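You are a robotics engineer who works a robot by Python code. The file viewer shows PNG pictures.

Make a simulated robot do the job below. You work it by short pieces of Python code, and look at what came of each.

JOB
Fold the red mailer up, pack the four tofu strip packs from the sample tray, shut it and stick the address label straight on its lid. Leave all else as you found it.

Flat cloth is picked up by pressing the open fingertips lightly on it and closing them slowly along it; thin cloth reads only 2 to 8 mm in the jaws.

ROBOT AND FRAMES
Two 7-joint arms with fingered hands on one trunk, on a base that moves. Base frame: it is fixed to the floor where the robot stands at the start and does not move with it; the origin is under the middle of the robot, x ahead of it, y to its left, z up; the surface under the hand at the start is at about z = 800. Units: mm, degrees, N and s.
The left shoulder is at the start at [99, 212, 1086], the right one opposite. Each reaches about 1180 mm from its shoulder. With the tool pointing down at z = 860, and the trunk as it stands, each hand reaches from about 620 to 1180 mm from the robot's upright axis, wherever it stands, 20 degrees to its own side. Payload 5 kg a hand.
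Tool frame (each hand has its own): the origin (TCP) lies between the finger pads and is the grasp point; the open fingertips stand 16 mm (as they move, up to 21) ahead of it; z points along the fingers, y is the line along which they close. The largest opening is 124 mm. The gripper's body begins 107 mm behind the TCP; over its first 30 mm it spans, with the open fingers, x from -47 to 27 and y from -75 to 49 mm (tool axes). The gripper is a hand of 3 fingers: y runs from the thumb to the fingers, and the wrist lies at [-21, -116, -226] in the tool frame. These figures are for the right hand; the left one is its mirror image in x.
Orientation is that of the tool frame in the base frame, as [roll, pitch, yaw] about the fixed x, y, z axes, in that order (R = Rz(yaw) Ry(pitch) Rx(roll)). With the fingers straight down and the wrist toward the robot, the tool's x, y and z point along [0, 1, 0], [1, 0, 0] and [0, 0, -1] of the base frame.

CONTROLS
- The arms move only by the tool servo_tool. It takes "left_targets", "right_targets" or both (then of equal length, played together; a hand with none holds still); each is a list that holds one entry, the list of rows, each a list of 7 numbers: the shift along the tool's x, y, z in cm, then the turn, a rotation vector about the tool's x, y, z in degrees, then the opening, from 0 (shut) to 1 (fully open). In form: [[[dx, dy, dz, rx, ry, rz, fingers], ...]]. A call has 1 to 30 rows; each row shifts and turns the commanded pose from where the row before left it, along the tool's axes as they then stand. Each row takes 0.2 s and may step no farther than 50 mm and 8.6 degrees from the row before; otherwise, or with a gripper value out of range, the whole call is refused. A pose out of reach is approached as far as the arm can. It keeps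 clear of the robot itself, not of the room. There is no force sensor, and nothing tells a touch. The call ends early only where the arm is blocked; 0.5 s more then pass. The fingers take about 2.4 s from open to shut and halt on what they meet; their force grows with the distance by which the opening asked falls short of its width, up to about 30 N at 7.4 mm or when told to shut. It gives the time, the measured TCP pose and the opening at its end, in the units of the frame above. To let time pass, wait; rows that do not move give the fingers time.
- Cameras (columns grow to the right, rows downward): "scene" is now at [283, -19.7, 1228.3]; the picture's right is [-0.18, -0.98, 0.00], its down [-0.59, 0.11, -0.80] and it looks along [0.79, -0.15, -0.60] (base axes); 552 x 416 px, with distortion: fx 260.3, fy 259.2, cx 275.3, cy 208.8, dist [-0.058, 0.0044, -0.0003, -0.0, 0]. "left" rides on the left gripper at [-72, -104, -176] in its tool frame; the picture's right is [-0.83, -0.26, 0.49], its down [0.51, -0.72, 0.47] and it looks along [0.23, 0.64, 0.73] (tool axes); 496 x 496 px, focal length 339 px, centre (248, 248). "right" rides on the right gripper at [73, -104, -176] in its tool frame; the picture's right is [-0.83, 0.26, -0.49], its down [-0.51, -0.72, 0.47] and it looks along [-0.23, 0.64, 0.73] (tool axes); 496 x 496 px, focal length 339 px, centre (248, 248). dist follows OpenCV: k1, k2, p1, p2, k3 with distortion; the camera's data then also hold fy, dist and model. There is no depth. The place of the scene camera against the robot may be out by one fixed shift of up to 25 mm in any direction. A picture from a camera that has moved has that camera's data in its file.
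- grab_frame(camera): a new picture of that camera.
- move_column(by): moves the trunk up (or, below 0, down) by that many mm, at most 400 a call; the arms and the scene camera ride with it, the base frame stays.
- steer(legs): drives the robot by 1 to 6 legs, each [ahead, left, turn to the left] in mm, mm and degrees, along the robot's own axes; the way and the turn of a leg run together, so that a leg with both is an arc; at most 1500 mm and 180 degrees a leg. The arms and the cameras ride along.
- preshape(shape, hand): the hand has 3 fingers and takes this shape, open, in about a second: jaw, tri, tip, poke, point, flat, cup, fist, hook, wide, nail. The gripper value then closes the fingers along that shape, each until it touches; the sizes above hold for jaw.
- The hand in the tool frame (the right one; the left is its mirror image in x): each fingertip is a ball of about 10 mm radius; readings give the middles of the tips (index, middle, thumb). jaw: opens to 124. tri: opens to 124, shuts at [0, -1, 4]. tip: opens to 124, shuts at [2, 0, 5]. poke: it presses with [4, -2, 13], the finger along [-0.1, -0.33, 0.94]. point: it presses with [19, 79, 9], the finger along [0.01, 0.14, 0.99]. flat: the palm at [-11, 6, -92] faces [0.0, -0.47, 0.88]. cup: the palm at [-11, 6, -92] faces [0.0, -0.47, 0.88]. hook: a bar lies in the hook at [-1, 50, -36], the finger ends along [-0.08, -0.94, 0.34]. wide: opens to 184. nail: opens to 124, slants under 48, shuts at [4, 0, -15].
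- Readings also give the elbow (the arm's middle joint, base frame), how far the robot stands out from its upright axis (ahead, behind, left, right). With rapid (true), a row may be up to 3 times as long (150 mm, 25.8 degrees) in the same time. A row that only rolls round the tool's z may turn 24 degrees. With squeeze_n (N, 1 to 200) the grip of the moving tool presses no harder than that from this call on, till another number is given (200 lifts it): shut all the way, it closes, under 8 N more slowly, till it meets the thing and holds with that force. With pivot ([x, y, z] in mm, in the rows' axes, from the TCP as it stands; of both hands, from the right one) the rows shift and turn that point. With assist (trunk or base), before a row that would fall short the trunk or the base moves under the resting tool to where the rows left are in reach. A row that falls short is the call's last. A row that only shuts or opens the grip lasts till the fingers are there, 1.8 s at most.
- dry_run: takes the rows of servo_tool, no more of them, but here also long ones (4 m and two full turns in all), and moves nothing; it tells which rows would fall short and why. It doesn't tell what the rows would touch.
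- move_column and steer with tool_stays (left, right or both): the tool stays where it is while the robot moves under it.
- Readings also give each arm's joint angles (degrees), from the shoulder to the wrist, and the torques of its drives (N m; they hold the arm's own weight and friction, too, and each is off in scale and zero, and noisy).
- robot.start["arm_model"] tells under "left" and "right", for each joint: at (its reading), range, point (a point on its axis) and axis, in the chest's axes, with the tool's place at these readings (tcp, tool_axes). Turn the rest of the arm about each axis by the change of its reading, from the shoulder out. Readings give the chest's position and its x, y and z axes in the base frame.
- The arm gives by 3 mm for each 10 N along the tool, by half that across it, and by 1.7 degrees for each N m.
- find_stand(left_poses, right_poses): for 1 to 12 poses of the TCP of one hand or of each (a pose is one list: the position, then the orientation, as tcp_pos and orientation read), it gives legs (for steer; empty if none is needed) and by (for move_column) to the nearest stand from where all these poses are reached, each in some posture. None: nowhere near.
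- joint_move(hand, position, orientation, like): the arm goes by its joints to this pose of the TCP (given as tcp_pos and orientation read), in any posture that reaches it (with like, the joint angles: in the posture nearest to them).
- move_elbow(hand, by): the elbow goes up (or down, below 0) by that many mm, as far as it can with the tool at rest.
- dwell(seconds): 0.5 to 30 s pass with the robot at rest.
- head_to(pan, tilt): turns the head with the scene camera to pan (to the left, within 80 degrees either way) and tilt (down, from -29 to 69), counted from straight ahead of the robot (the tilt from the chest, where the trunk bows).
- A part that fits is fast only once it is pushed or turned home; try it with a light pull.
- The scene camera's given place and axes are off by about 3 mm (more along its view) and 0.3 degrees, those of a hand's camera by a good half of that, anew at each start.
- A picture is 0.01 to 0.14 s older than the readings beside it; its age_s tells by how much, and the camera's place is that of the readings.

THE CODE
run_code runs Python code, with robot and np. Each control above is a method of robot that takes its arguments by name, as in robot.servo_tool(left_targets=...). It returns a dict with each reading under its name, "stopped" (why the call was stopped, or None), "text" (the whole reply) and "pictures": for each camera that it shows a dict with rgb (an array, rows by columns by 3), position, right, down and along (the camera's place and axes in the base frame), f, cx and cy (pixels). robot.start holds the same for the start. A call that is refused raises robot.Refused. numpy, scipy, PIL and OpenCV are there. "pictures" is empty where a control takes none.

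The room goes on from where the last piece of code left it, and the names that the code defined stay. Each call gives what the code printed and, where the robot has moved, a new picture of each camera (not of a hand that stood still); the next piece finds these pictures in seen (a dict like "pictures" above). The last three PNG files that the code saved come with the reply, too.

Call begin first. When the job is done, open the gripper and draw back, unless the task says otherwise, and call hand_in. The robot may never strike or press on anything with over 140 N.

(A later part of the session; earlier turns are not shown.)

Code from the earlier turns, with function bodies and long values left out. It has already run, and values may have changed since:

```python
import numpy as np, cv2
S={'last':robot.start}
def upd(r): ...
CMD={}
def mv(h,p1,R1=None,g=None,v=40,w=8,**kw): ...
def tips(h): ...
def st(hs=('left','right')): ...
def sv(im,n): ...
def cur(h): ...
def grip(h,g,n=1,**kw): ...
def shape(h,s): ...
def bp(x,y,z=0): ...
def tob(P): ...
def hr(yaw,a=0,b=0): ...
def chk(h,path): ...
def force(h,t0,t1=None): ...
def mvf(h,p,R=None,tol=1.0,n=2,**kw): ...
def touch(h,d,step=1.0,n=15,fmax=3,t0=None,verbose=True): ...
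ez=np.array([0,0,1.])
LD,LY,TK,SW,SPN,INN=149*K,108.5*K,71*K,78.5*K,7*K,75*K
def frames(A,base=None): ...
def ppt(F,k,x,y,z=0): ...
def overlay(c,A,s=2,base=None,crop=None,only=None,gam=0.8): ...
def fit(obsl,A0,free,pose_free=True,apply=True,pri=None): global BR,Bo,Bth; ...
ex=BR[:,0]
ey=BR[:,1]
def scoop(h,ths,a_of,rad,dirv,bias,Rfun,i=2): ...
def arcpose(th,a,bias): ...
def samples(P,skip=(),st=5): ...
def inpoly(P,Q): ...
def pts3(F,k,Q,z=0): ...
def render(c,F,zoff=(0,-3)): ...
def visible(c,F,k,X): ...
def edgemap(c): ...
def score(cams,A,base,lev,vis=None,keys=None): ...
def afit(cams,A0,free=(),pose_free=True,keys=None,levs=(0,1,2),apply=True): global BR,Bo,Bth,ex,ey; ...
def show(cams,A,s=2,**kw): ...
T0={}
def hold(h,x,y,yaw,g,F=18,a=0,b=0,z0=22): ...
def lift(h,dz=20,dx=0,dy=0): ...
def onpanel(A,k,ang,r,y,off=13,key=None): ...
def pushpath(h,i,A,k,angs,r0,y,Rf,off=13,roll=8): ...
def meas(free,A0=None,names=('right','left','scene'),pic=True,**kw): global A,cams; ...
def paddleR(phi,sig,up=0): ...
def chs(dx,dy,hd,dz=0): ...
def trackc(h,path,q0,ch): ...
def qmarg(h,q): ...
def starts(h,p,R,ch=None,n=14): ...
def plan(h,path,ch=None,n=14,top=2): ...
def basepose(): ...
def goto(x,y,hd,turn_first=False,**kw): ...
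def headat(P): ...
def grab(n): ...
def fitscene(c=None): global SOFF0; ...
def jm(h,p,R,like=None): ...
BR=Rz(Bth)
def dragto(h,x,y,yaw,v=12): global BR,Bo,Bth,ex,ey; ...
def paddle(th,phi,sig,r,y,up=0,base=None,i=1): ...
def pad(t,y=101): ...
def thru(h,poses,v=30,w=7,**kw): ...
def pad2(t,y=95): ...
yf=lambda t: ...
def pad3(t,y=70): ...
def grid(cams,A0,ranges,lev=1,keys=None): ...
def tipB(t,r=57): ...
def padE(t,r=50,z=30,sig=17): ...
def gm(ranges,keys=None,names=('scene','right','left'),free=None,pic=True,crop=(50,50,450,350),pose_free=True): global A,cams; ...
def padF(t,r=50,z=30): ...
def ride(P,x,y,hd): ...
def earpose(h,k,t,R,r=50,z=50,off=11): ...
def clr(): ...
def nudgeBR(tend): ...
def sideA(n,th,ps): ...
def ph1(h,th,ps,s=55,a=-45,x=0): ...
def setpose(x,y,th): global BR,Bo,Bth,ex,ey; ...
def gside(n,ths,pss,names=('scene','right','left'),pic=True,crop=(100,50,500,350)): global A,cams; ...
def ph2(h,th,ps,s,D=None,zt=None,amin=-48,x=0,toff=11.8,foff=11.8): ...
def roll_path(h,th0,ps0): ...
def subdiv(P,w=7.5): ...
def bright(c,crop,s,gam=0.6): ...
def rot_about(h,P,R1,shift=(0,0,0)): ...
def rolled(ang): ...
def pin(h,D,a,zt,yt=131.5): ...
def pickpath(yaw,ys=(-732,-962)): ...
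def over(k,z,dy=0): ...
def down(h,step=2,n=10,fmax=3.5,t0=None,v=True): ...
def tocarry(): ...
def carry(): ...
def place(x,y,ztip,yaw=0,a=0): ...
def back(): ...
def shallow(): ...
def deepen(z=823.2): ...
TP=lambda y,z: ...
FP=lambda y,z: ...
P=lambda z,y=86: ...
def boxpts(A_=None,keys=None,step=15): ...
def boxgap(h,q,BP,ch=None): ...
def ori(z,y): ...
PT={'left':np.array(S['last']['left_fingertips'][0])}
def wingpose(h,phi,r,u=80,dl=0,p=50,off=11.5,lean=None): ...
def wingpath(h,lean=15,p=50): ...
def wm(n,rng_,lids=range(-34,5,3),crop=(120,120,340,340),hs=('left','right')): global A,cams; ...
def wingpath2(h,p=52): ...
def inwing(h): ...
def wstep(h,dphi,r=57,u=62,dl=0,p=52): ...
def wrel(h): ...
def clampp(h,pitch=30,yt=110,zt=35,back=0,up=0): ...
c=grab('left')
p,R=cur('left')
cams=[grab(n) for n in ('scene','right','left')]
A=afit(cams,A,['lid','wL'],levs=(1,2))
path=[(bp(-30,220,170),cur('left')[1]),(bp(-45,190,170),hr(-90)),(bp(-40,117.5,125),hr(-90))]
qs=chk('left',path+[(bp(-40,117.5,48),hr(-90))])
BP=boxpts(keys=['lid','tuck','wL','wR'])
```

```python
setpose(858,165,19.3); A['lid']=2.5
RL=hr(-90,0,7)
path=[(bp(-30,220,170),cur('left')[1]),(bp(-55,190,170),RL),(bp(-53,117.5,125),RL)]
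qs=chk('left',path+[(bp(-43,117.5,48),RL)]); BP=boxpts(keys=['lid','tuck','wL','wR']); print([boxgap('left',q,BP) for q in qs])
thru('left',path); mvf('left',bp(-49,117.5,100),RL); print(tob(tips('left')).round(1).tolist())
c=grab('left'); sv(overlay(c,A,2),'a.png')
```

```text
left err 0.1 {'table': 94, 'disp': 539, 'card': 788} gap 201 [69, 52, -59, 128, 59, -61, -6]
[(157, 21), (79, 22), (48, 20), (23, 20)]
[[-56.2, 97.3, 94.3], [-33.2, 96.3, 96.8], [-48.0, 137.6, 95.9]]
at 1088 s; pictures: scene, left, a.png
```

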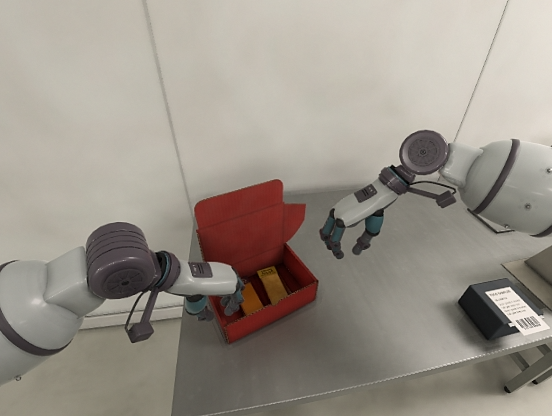

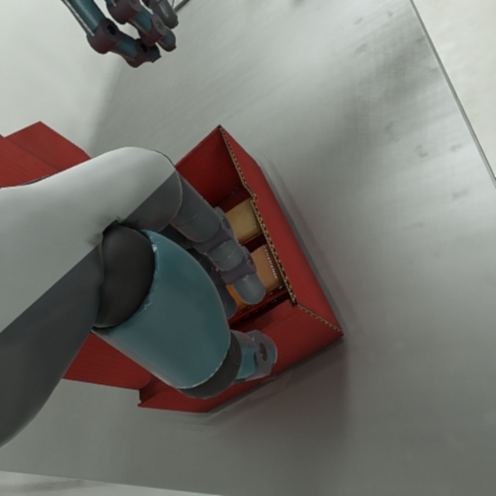

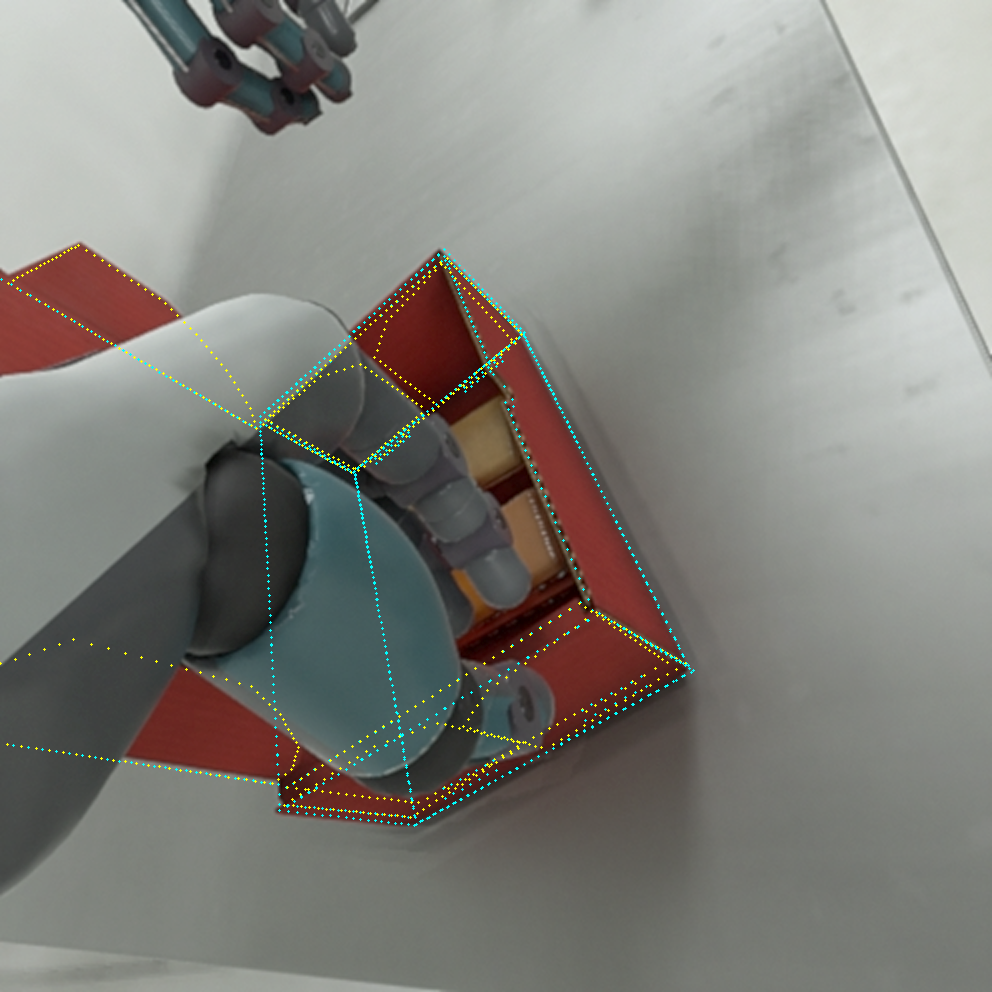

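```python
mv('left',bp(-41,117.5,48),RL,v=12); print(tob(tips('left')).round(1).tolist())
grip('left',0.0,3); print(S['last']['left_gripper_width'],tob(tips('left')).round(1).tolist())
lift('left',1.0)
dragto('left',878,195,-2,v=8)
setpose(878,195,0)
cams=[grab(n) for n in ('scene','right','left')]; A=afit(cams,A,['lid','wL'],levs=(0,1,2))
sv(np.hstack([overlay(c,A,1.8) for c in cams[1:]]),'a.png'); st(); clr()
```

```text
[[-48.2, 97.3, 42.0], [-25.1, 96.3, 44.5], [-40.0, 137.7, 43.6]]
8.0 [[-49.5, 102.1, 42.7], [-24.7, 102.1, 45.2], [-41.4, 125.7, 43.9]]
shift [6.4 0.  1.7] {'lid': 4.5, 'wL': 97.5} score 1723
Bo [884.4 195.  801.5] 1.7
left [840.9 314.5 851.6] [179.9  -7.2  -2. ] w 7.5 jaw q [74, 53, -58, 113, 86, -63, -45] el [ 547.  764. 1046.] tips [[832.2, 299.9, 846.1], [856.2, 299.0, 849.6], [839.4, 323.4, 847.7]]
right [835.3 -41.4 969.5] [179.8  -0.2 175. ] w 22.3 jaw q [94, 65, -68, 112, 107, -67, -45] el [ 504. -441. 1168.] tips [[829.6, -21.2, 963.8], [853.3, -22.4, 964.4], [833.1, -63.8, 966.0]]
t 1094.2 stopped None
{'left': {'table': 95, 'disp': 600, 'card': 849}, 'right': {'table': 216, 'disp': 213, 'card': 251}}
at 1094 s; pictures: scene, left, a.png
```

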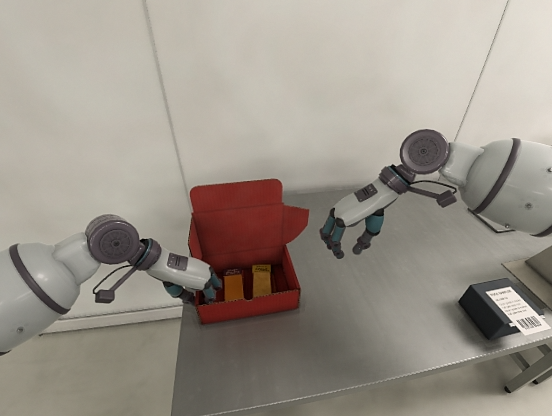

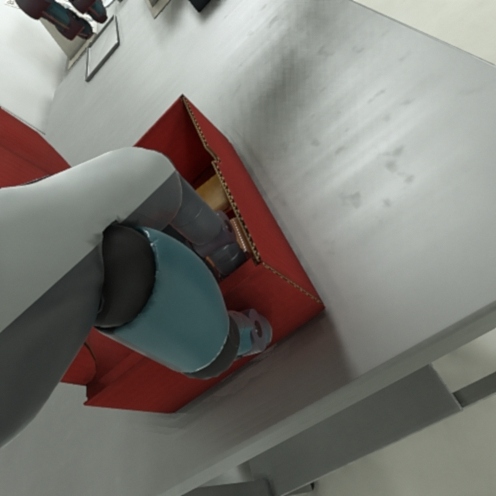

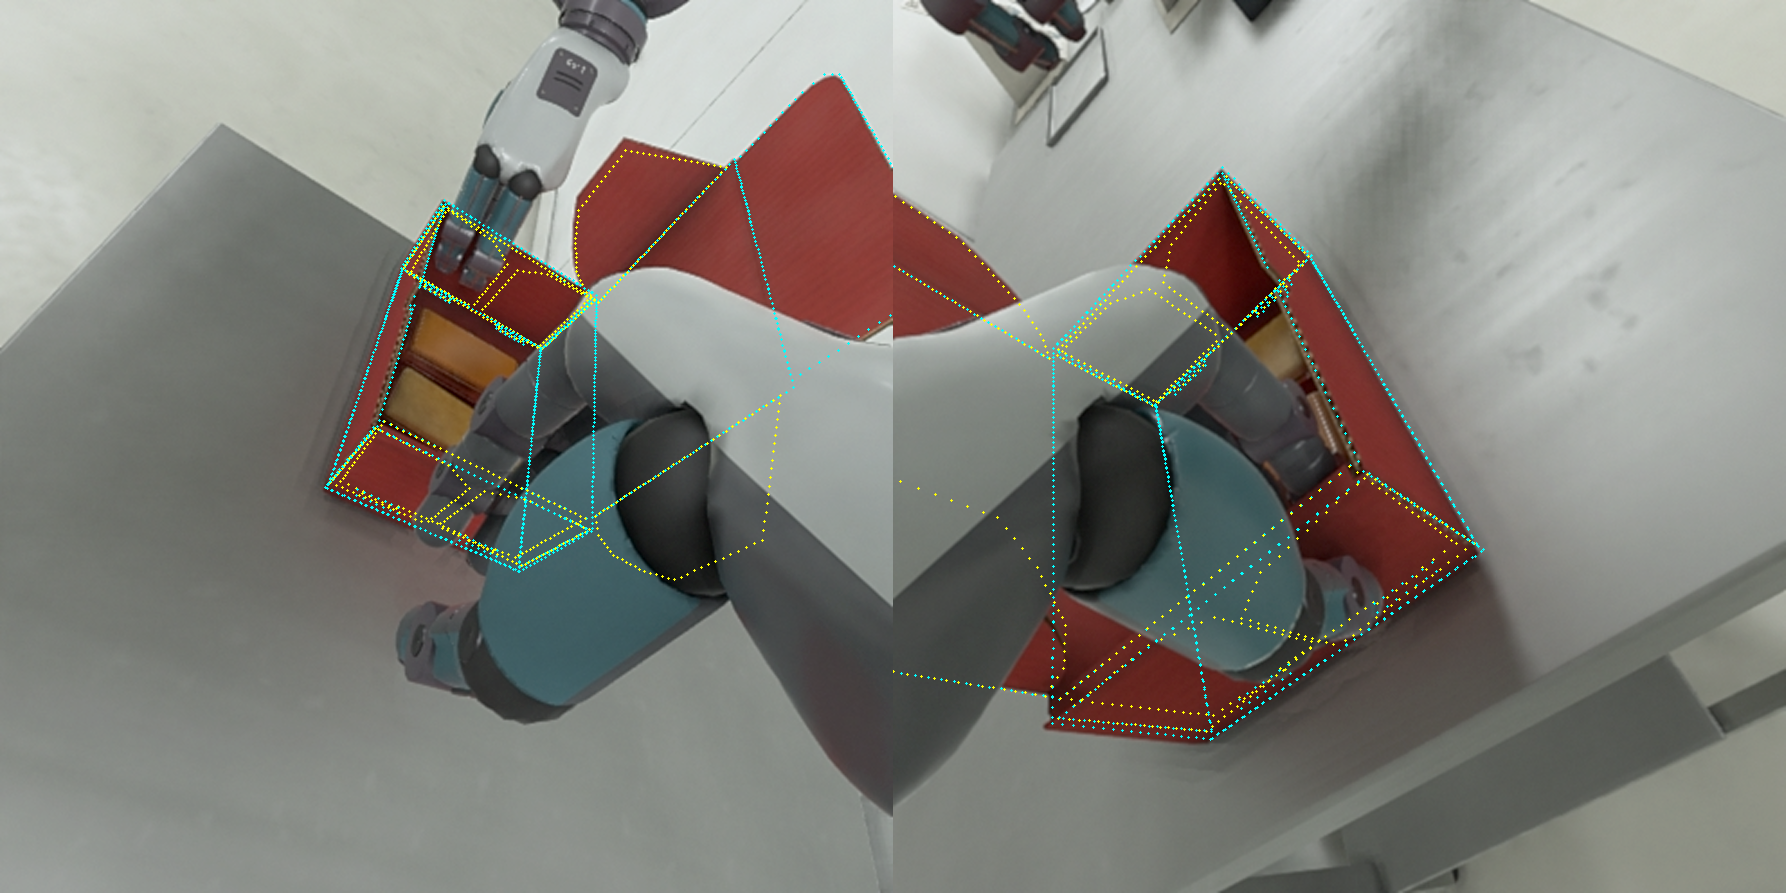

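```python
A.update(wL=84,lid=3.0,wR=0)
T0['left']=np.array(S['last']['left_joint torques']); touch('left',[0,0,-1],2,8,20,t0=T0['left'],verbose=False); print(force('left',T0['left']).round(1))
shape('right','point'); upd(robot.dwell(seconds=0.6)); PT['right']=np.array(S['last']['right_fingertips'][0]); print(PT)
for p_ in (52,62):
    W_=[wingpose('right',0,57,u=60,off=28,lean=3,p=p_),wingpose('right',0,57,u=60,lean=3,p=p_),wingpose('right',45,57,u=62,dl=15,lean=0,p=p_),wingpose('right',90,54,u=66,dl=12,lean=0,p=p_),wingpose('right',127,51,u=70,lean=0,p=p_)]
    pre=(W_[0][0]-ey*45+ez*50,W_[0][1])
    chk('right',[pre]); chk('right',[pre,W_[0]]); chk('right',[pre]+W_)
```

```text
[-2.2  6.  20.7]
{'left': array([-18.1,  79.4,  -0.2]), 'right': array([18.7, 76.8,  0. ])}
right err 0.2 {'table': 144, 'disp': 103, 'card': 177} gap 390 [87, 44, -58, 59, 142, -83, -88]
right err 0.2 {'table': 94, 'disp': 73, 'card': 177} gap 341 [84, 41, -59, 60, 141, -79, -90]
right err 0.2 {'table': 84, 'disp': 42, 'card': 177} gap 243 [77, 48, -59, 83, 140, -64, -86]
right err 0.1 {'table': 168, 'disp': 140, 'card': 188} gap 385 [90, 46, -61, 63, 134, -82, -83]
right err 0.1 {'table': 118, 'disp': 109, 'card': 188} gap 334 [87, 43, -62, 64, 133, -78, -84]
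right err 0.1 {'table': 109, 'disp': 82, 'card': 188} gap 236 [83, 49, -62, 87, 131, -63, -77]
at 1099 s; pictures: scene, right, left
```

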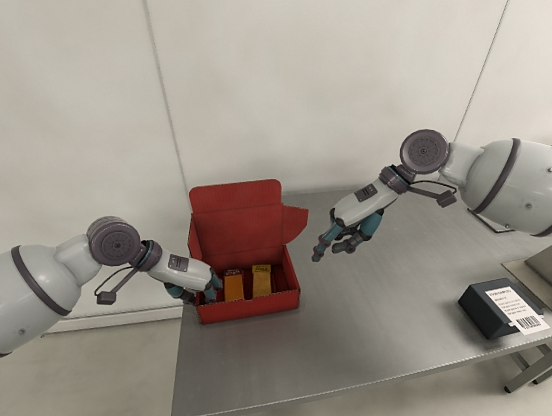

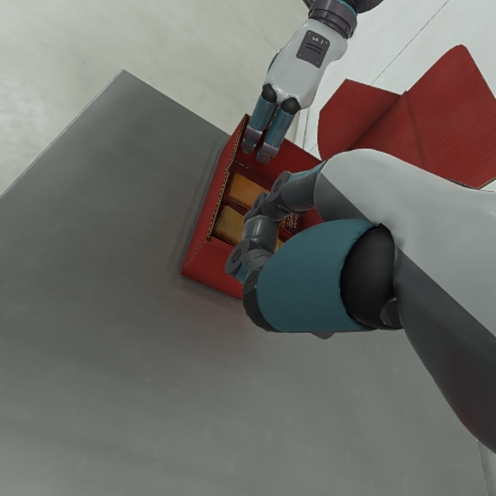

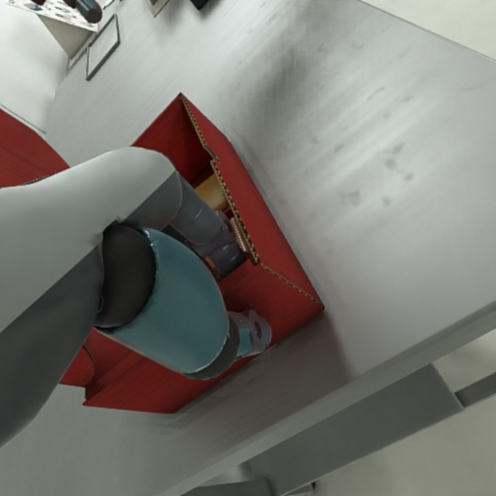

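```python
PW=58
W0=wingpose('right',0,58,u=60,off=28,lean=3,p=PW); pre=(W0[0]-ey*55+ez*30,W0[1])
path=[(cur('right')[0]-ey*75,cur('right')[1]),pre,W0]; chk('right',path); thru('right',path)
upd(robot.move_elbow(hand='right',by=40)); CMD.pop('right',None); mvf('right',*W0); clr()
PT['right']=np.array(S['last']['right_fingertips'][0])
wm('wR',[0],lids=range(-3,10,2),hs=('right','left')); print(inwing('right'))
```

```text
right err 0.2 {'table': 108, 'disp': 95, 'card': 166} gap 338 [86, 43, -62, 62, 137, -78, -87]
{'left': {'table': 91, 'disp': 599, 'card': 849}, 'right': {'table': 109, 'disp': 107, 'card': 211}}
[(236, (5,)), (220, (3,)), (195, (7,)), (181, (1,))]
[(88, (0,))]
shift [0.6 1.  0.3] {'lid': 4.7, 'wR': 2.0} score 2009
Bo [885.  196.  801.5] 2.0
[ 59.6  59.2 -29.4]
at 1105 s; pictures: scene, right, a.png
```

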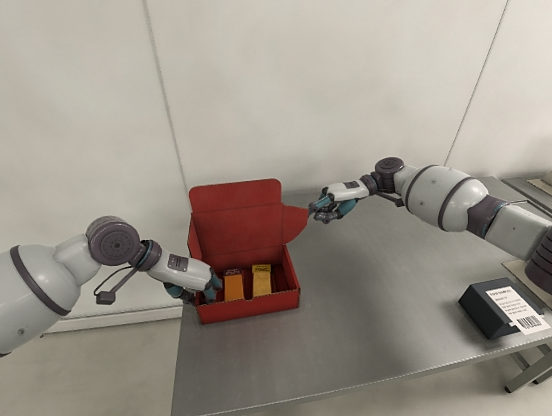

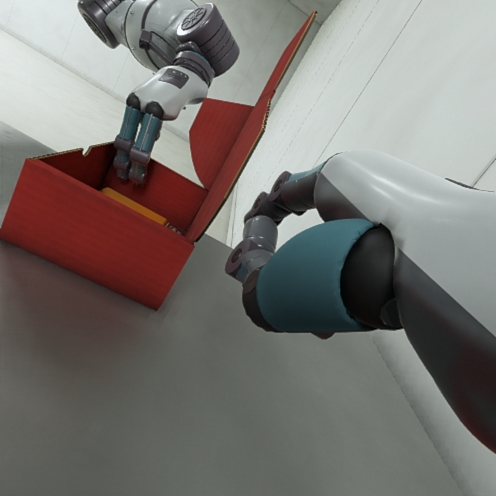

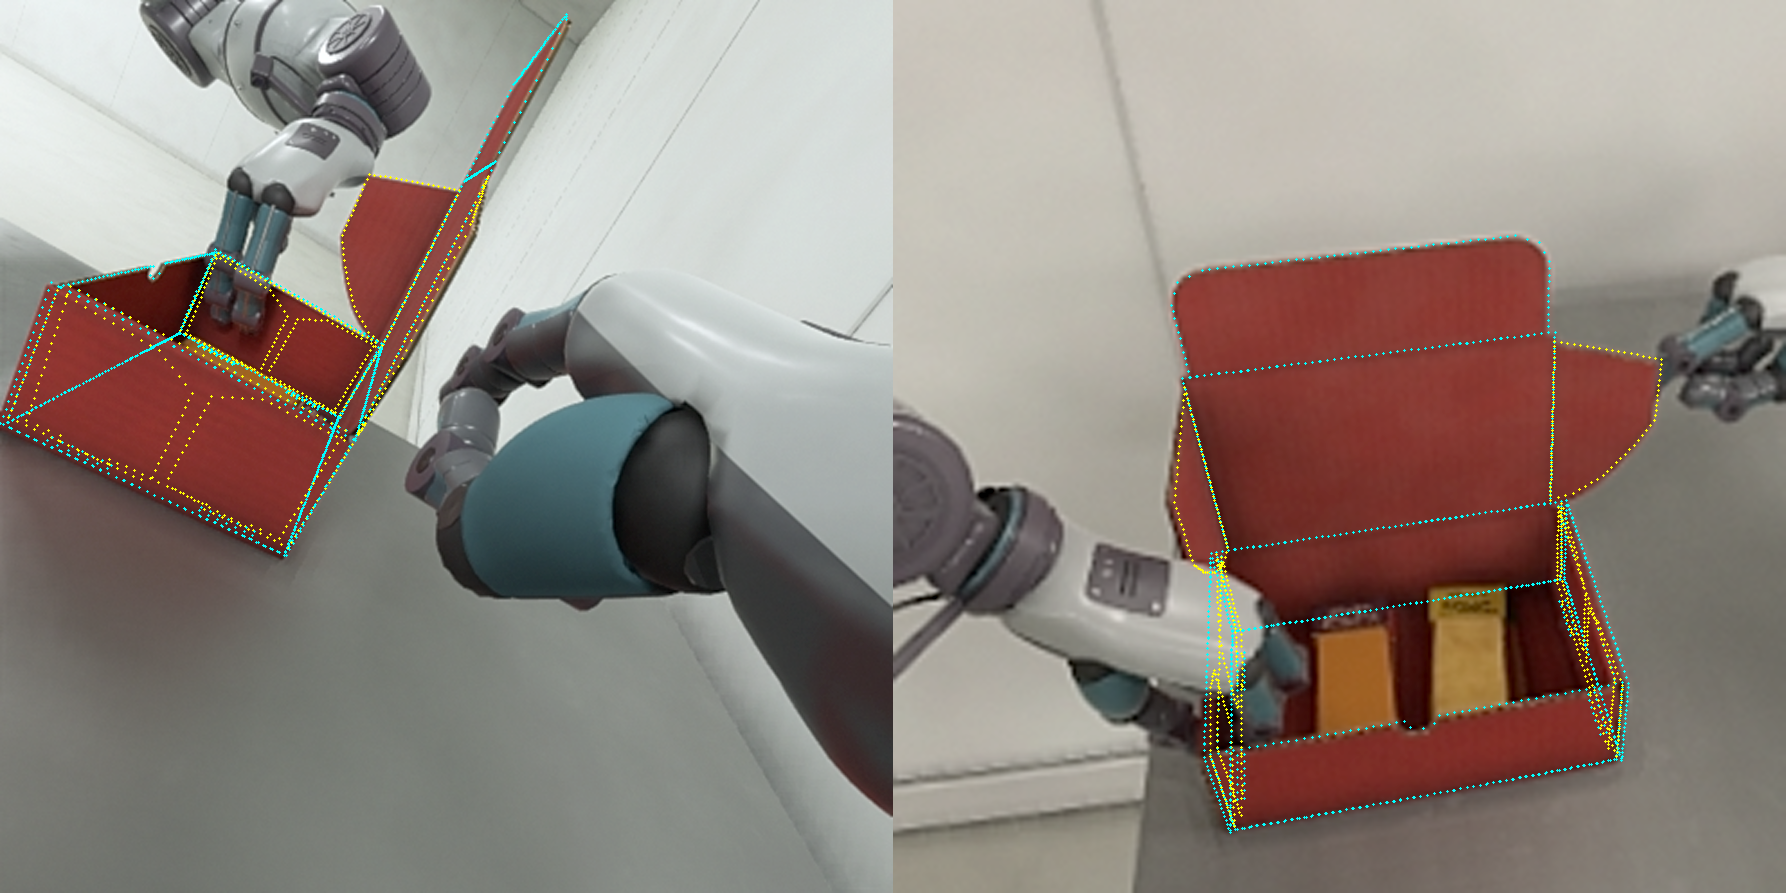

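```python
A['wR']=0
mv('right',*wingpose('right',0,58,u=60,lean=2,p=PW),v=10)
wstep('right',26,r=58,u=60,dl=10,p=PW); clr()
```

```text
[(237, (np.float64(16.7),)), (190, (np.float64(19.7),)), (177, (np.float64(13.7),)), (157, (np.float64(10.7),))]
[(82, (np.int64(26),)), (77, (np.int64(22),)), (69, (np.int64(30),)), (60, (np.int64(34),))]
shift [-2.7 -1.6 -1.9] {'lid': 16.3, 'wR': 17.1} score 2023
Bo [882.3 194.4 801.5] 0.1
[ 53.2  58.2 -12.1]
{'left': {'table': 91, 'disp': 597, 'card': 847}, 'right': {'table': 104, 'disp': 85, 'card': 191}}
at 1108 s; pictures: scene, right, a.png
```

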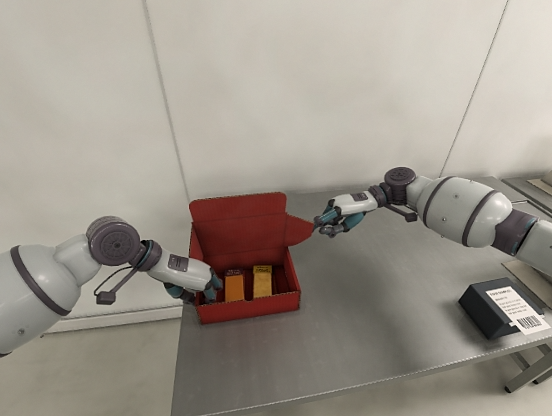

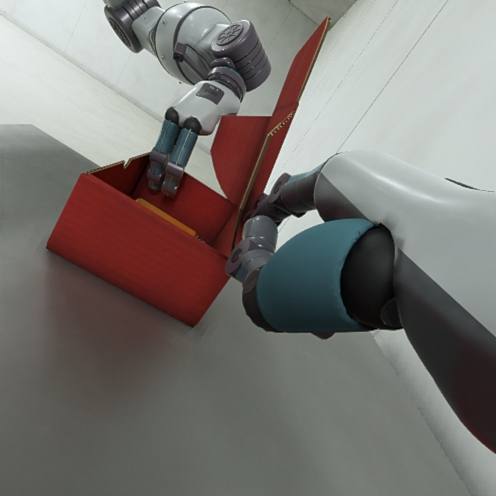

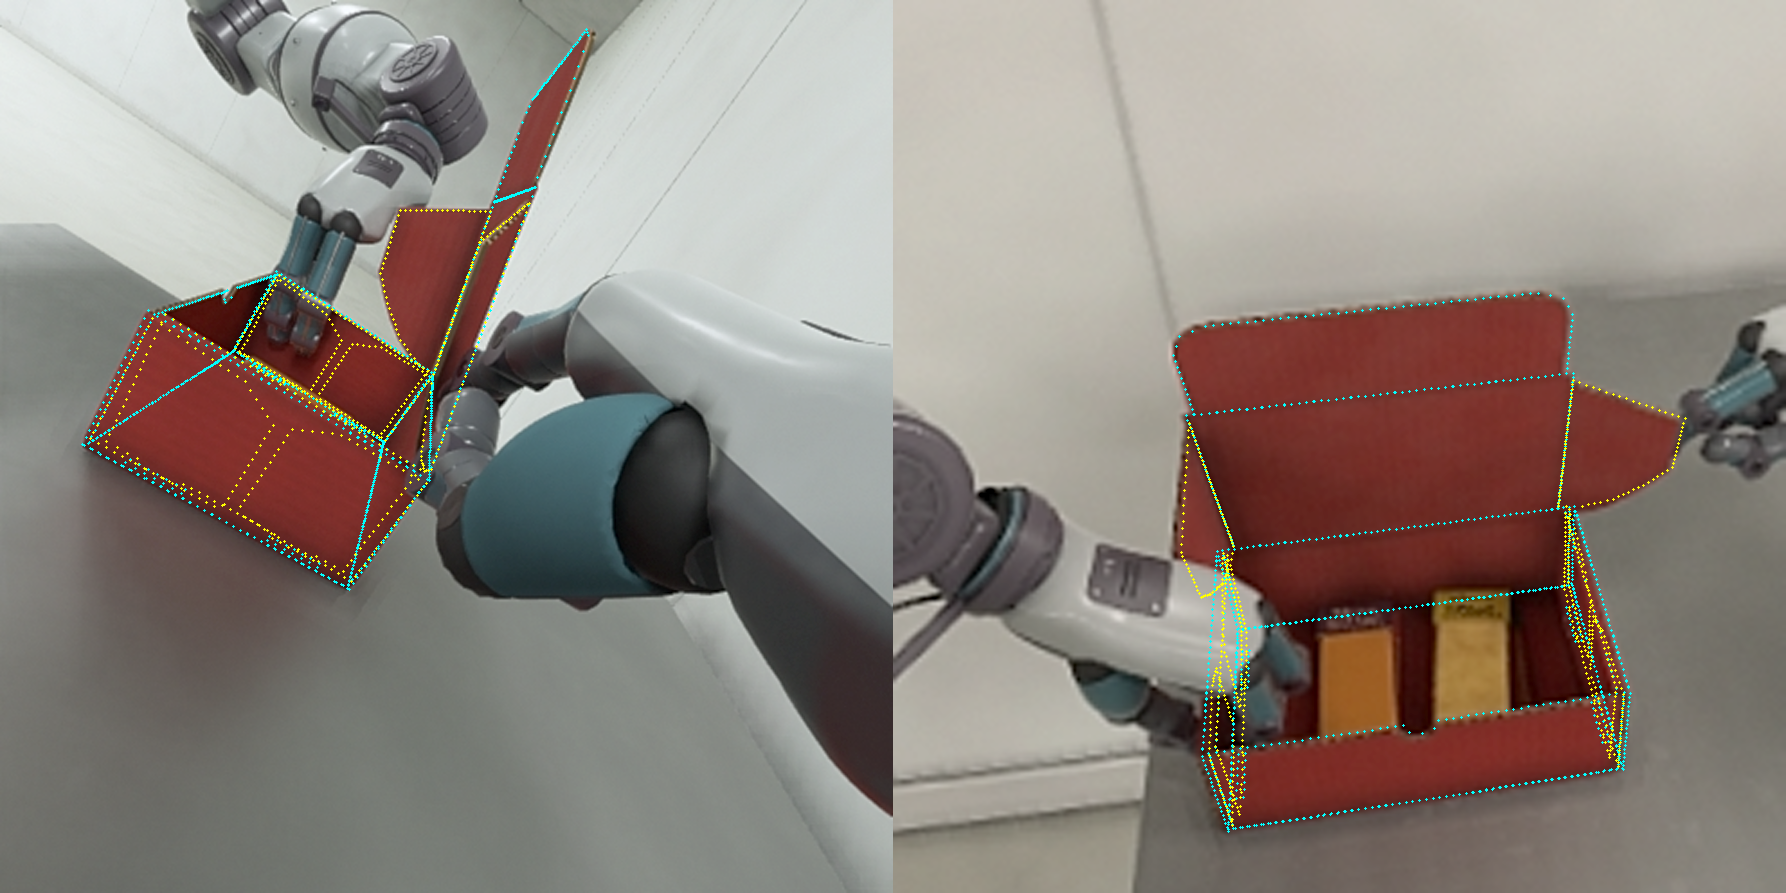

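```python
wstep('right',33,r=58,u=61,dl=3,p=PW); clr()
wstep('right',33,r=55,u=66,dl=-2,p=PW); clr()
```

```text
[(168, (np.float64(19.3),)), (165, (np.float64(22.3),)), (135, (np.float64(25.3),)), (125, (np.float64(28.3),))]
[(62, (np.float64(62.1),)), (55, (np.float64(58.1),)), (50, (np.float64(54.1),)), (48, (np.float64(50.1),))]
shift [-6.4 -2.6 -2.8] {'lid': 19.3, 'wR': 45.8} score 1726
Bo [876.  191.7 801.5] -2.7
[ 47.2  56.6 -14.9]
{'left': {'table': 90, 'disp': 597, 'card': 847}, 'right': {'table': 95, 'disp': 72, 'card': 183}}
[(181, (np.float64(16.3),)), (146, (np.float64(13.3),)), (142, (np.float64(19.3),)), (134, (np.float64(28.3),))]
[(61, (np.float64(82.8),)), (59, (np.float64(86.8),)), (59, (np.float64(78.8),)), (58, (np.float64(90.8),))]
shift [-7.4 -2.  -3.2] {'lid': 14.3, 'wR': 84.1} score 1784
Bo [868.6 189.7 801.5] -5.9
[ 41.4  62.  -15. ]
{'left': {'table': 90, 'disp': 597, 'card': 847}, 'right': {'table': 97, 'disp': 73, 'card': 190}}
at 1111 s; pictures: scene, right, a.png
```

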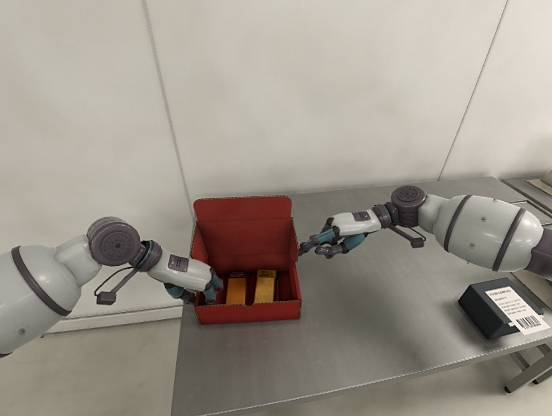

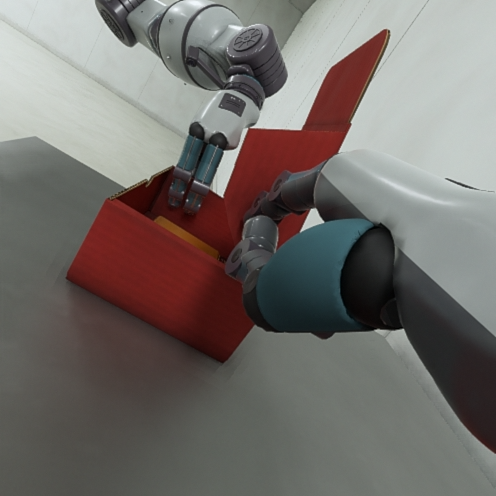

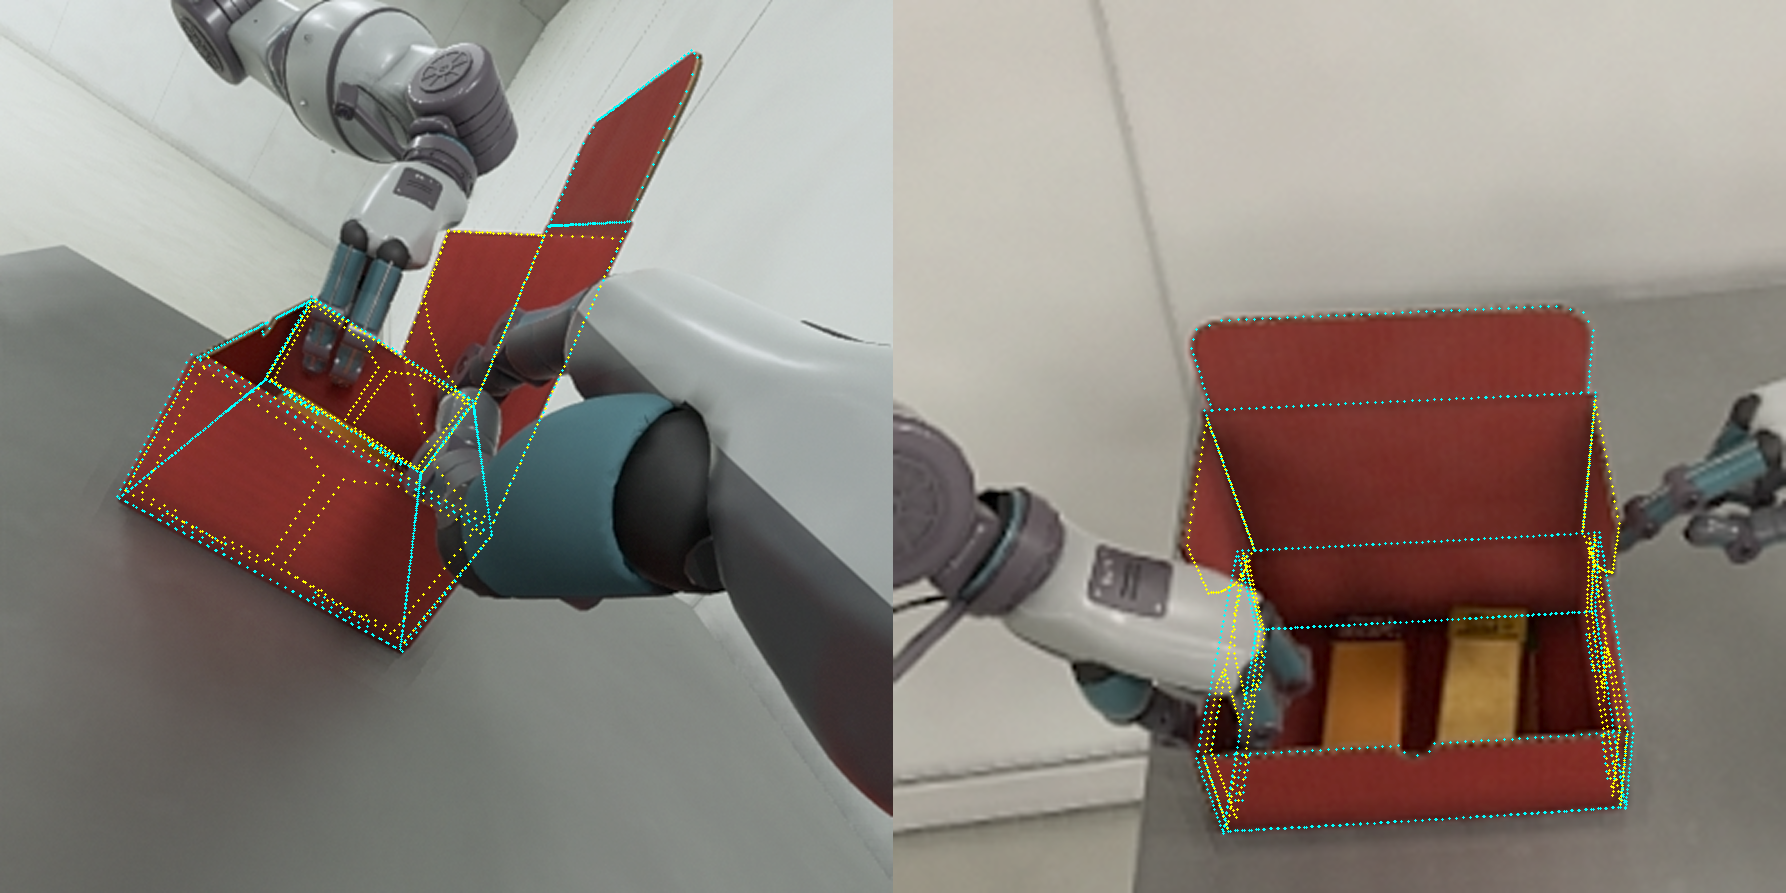

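```python
wstep('right',26,r=44,u=64,dl=-7,p=PW); clr()
wstep('right',129-A['wR'],r=45,u=65,dl=-4,p=PW); clr()
```

```text
[(193, (np.float64(5.300000000000001),)), (175, (np.float64(8.3),)), (143, (np.float64(2.3000000000000007),)), (142, (np.float64(11.3),))]
[(93, (np.float64(110.1),)), (85, (np.float64(106.1),)), (83, (np.float64(114.1),)), (81, (np.float64(102.1),))]
shift [0.6 0.  0.4] {'lid': 6.3, 'wR': 110.1} score 1893
Bo [869.2 189.7 801.5] -5.5
[ 45.5  61.7 -16.1]
{'left': {'table': 90, 'disp': 597, 'card': 847}, 'right': {'table': 106, 'disp': 83, 'card': 203}}
[(169, (np.float64(0.3000000000000007),)), (150, (np.float64(3.3000000000000007),)), (144, (np.float64(-2.6999999999999993),)), (122, (np.float64(6.300000000000001),))]
[(72, (np.float64(129.0),)), (70, (np.float64(133.0),)), (68, (np.float64(141.0),)), (66, (np.float64(105.0),))]
shift [4.  1.  1.5] {'lid': 0.3, 'wR': 125.0} score 1913
Bo [873.2 190.7 801.5] -4.0
[ 50.6  64.6 -17. ]
{'left': {'table': 90, 'disp': 597, 'card': 847}, 'right': {'table': 112, 'disp': 89, 'card': 211}}
at 1114 s; pictures: scene, right, a.png
```

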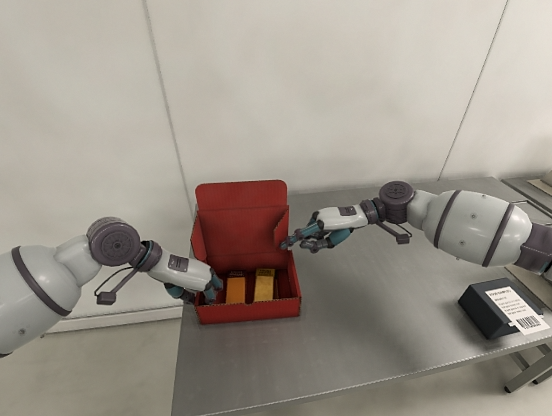

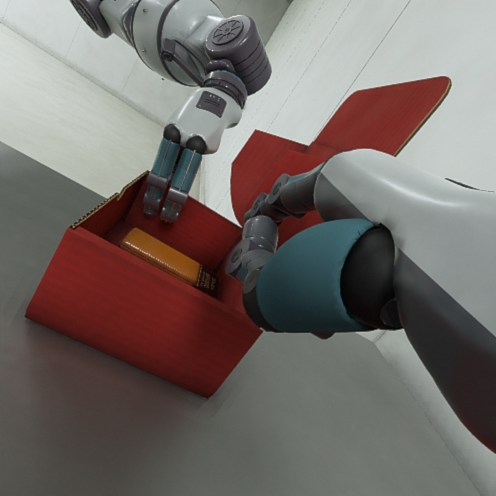

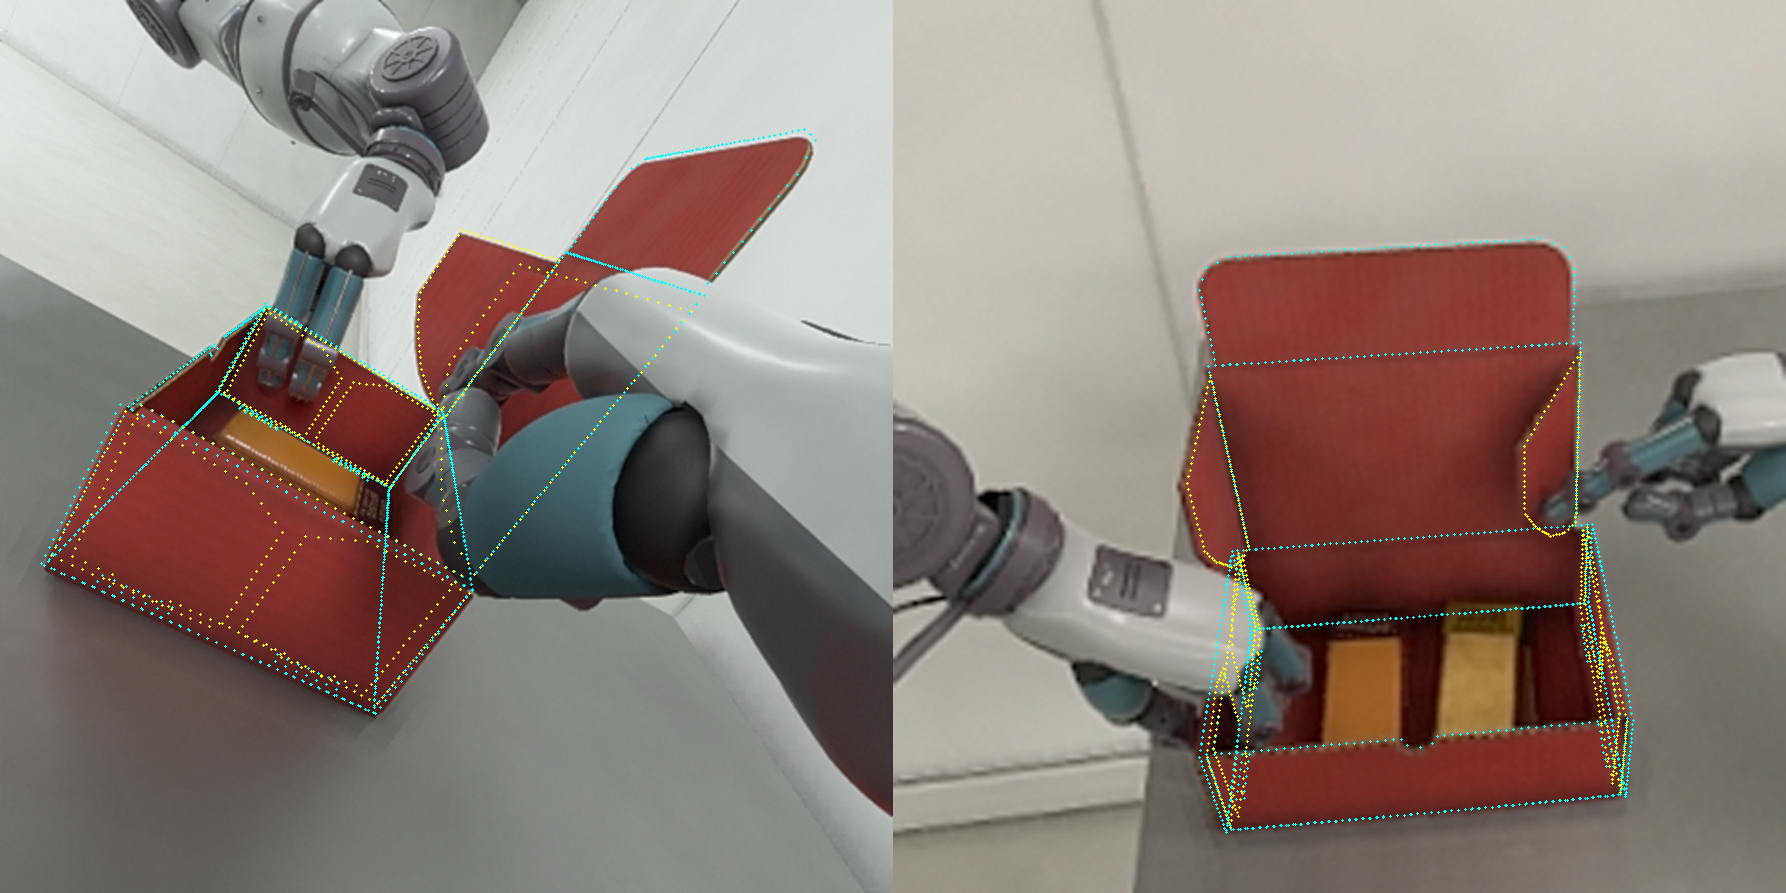

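```python
mv('right',*wingpose('right',130,48,u=65,dl=-1,lean=0,p=PW))
thru('right',[wingpose('right',ph,48,u=65,dl=2,lean=0,p=PW) for ph in np.linspace(130,66,7)[1:]],v=12)
mv('right',cur('right')[0]-ey*40+ez*40)
A['wR']=85; cams=[grab(n) for n in ('scene','right','left')]; A=afit(cams,A,['lid','wR','wL'],levs=(1,2))
sv(np.hstack([overlay(cams[1],A,1.8),overlay(cams[0],A,893/200,crop=(150,150,350,350))[:893]]),'a.png')
```

```text
shift [-0.7  0.7 -0.1] {'lid': 1.6, 'wR': 88.3, 'wL': 81.7} score 1957
Bo [872.5 191.4 801.5] -4.1
at 1117 s; pictures: scene, right, a.png
```

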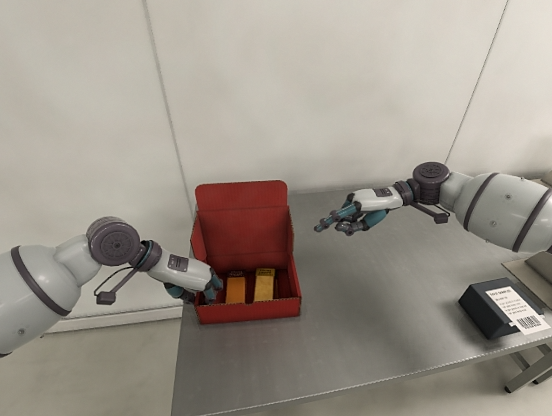

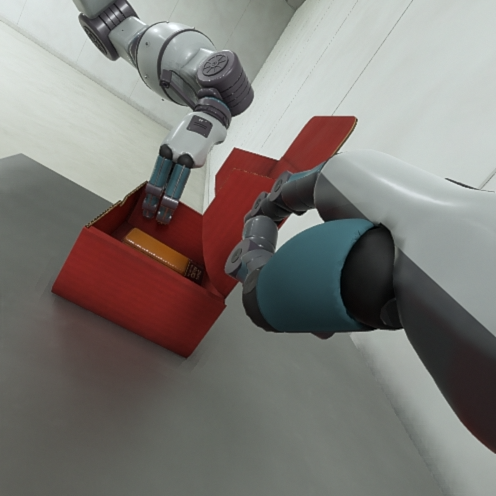

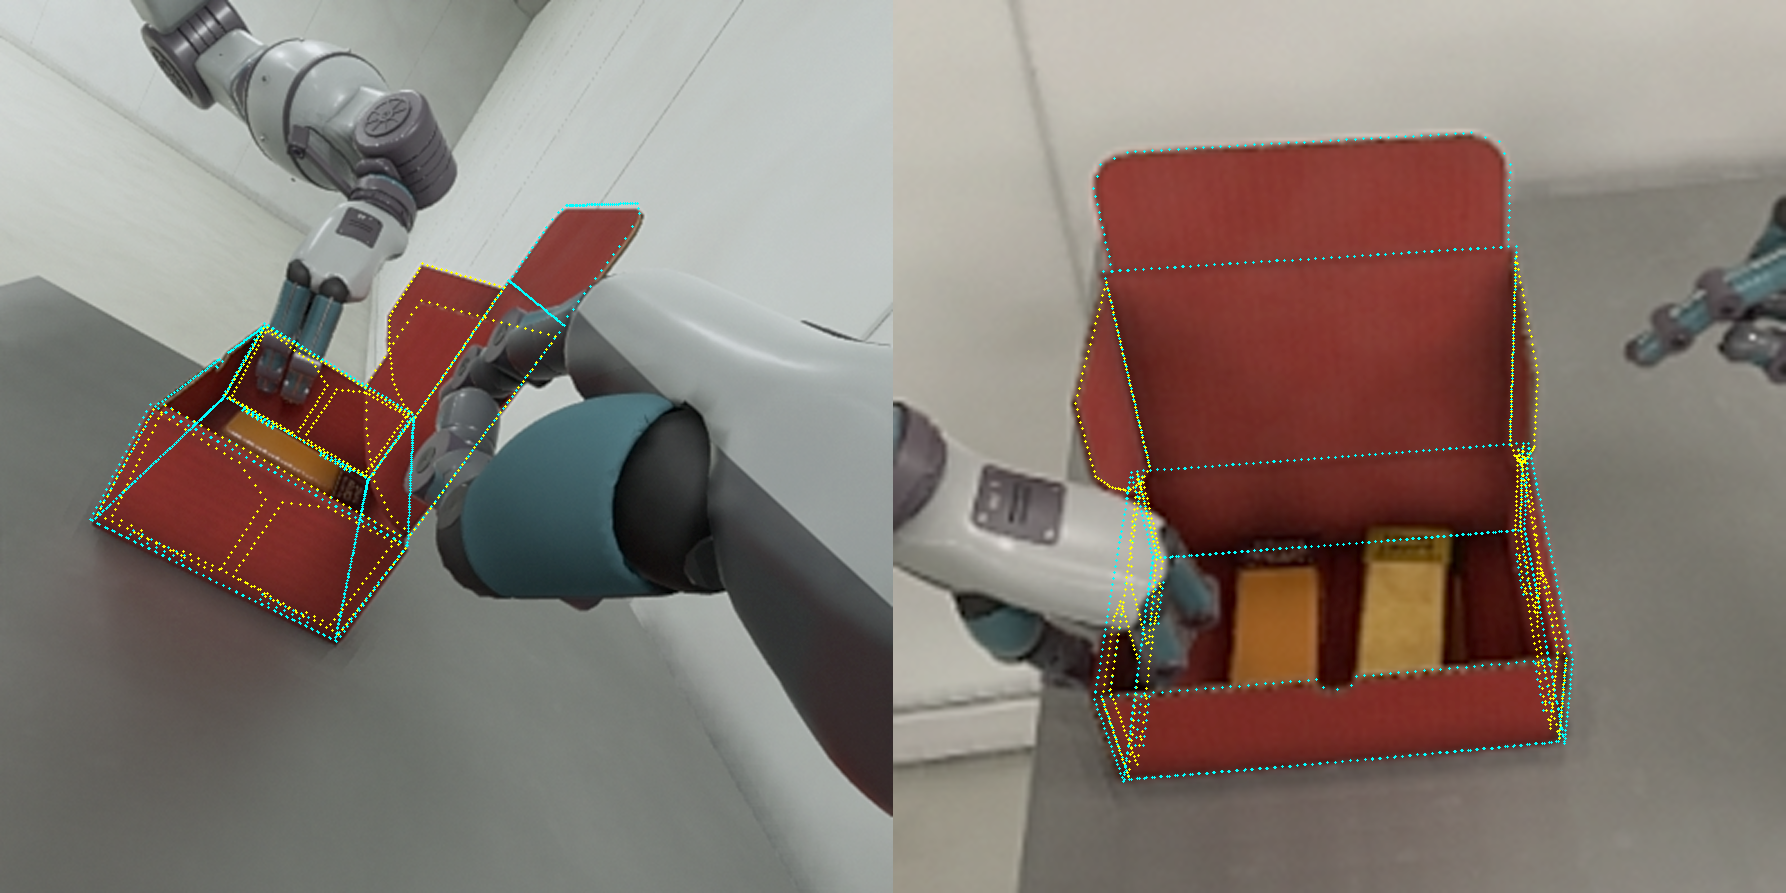

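```python
mv('left',cur('left')[0]+ez*7); grip('left',0.17,2); mv('left',cur('left')[0]+ez*70-ex*6,v=15)
mv('left',bp(-10,215,120),hr(-90,-30))
def lidpose(beta,phi,s,y=-85,p=68,off=11.5,h='right',lean=0):
    F=frames({**A,'lid':180-beta-A['B'],'tuck':phi})
    tip=ppt(F,'tuck',s,y,-off) if s>=0 else ppt(F,'lid',LD+s,y,-off)
    U=ex*np.sin(np.radians(lean))+ez*np.cos(np.radians(lean)); p_=np.radians(p)
    R=ori(ey*np.cos(p_)-U*np.sin(p_),U)
    return tip-R@PT[h],R
cams=[grab(n) for n in ('scene','left','right')]; A=afit(cams,A,['lid'],levs=(1,2))
b0=180-A['B']-A['lid']; print(b0)
PA=[lidpose(b0,0,40,off=35),lidpose(b0,0,40,off=14)]+[lidpose(b,4,40) for b in (82,74,66,58,50,42,34,26,18,10,4)]
print([tob(e[0]+e[1]@PT['right']).round(0).tolist() for e in PA])
pre=(PA[0][0]-ey*70,PA[0][1]); chk('right',[pre]+PA); chk('right',[pre]+PA+[lidpose(8,65,50),lidpose(28,106,50)])
sv(overlay(cams[1],A,2),'a.png')
```

```text
shift [ 1.4 -0.6  0.8] {'lid': 1.6} score 2094
Bo [873.9 190.7 801.5] -3.3
90.4
[[115.0, -85.0, 268.0], [94.0, -85.0, 268.0], [61.0, -85.0, 268.0], [35.0, -85.0, 264.0], [9.0, -85.0, 256.0], [-15.0, -85.0, 244.0], [-37.0, -85.0, 230.0], [-57.0, -85.0, 212.0], [-74.0, -85.0, 192.0], [-89.0, -85.0, 169.0], [-100.0, -85.0, 145.0], [-107.0, -85.0, 120.0], [-111.0, -85.0, 100.0]]
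right err 0.0 {'table': 95, 'disp': 110, 'card': 176} gap 356 [85, 67, -79, 116, 126, -41, -70]
right err 0.0 {'table': 58, 'disp': 83, 'card': 176} gap 356 [86, 65, -78, 111, 127, -43, -71]
at 1123 s; pictures: scene, left, a.png
```

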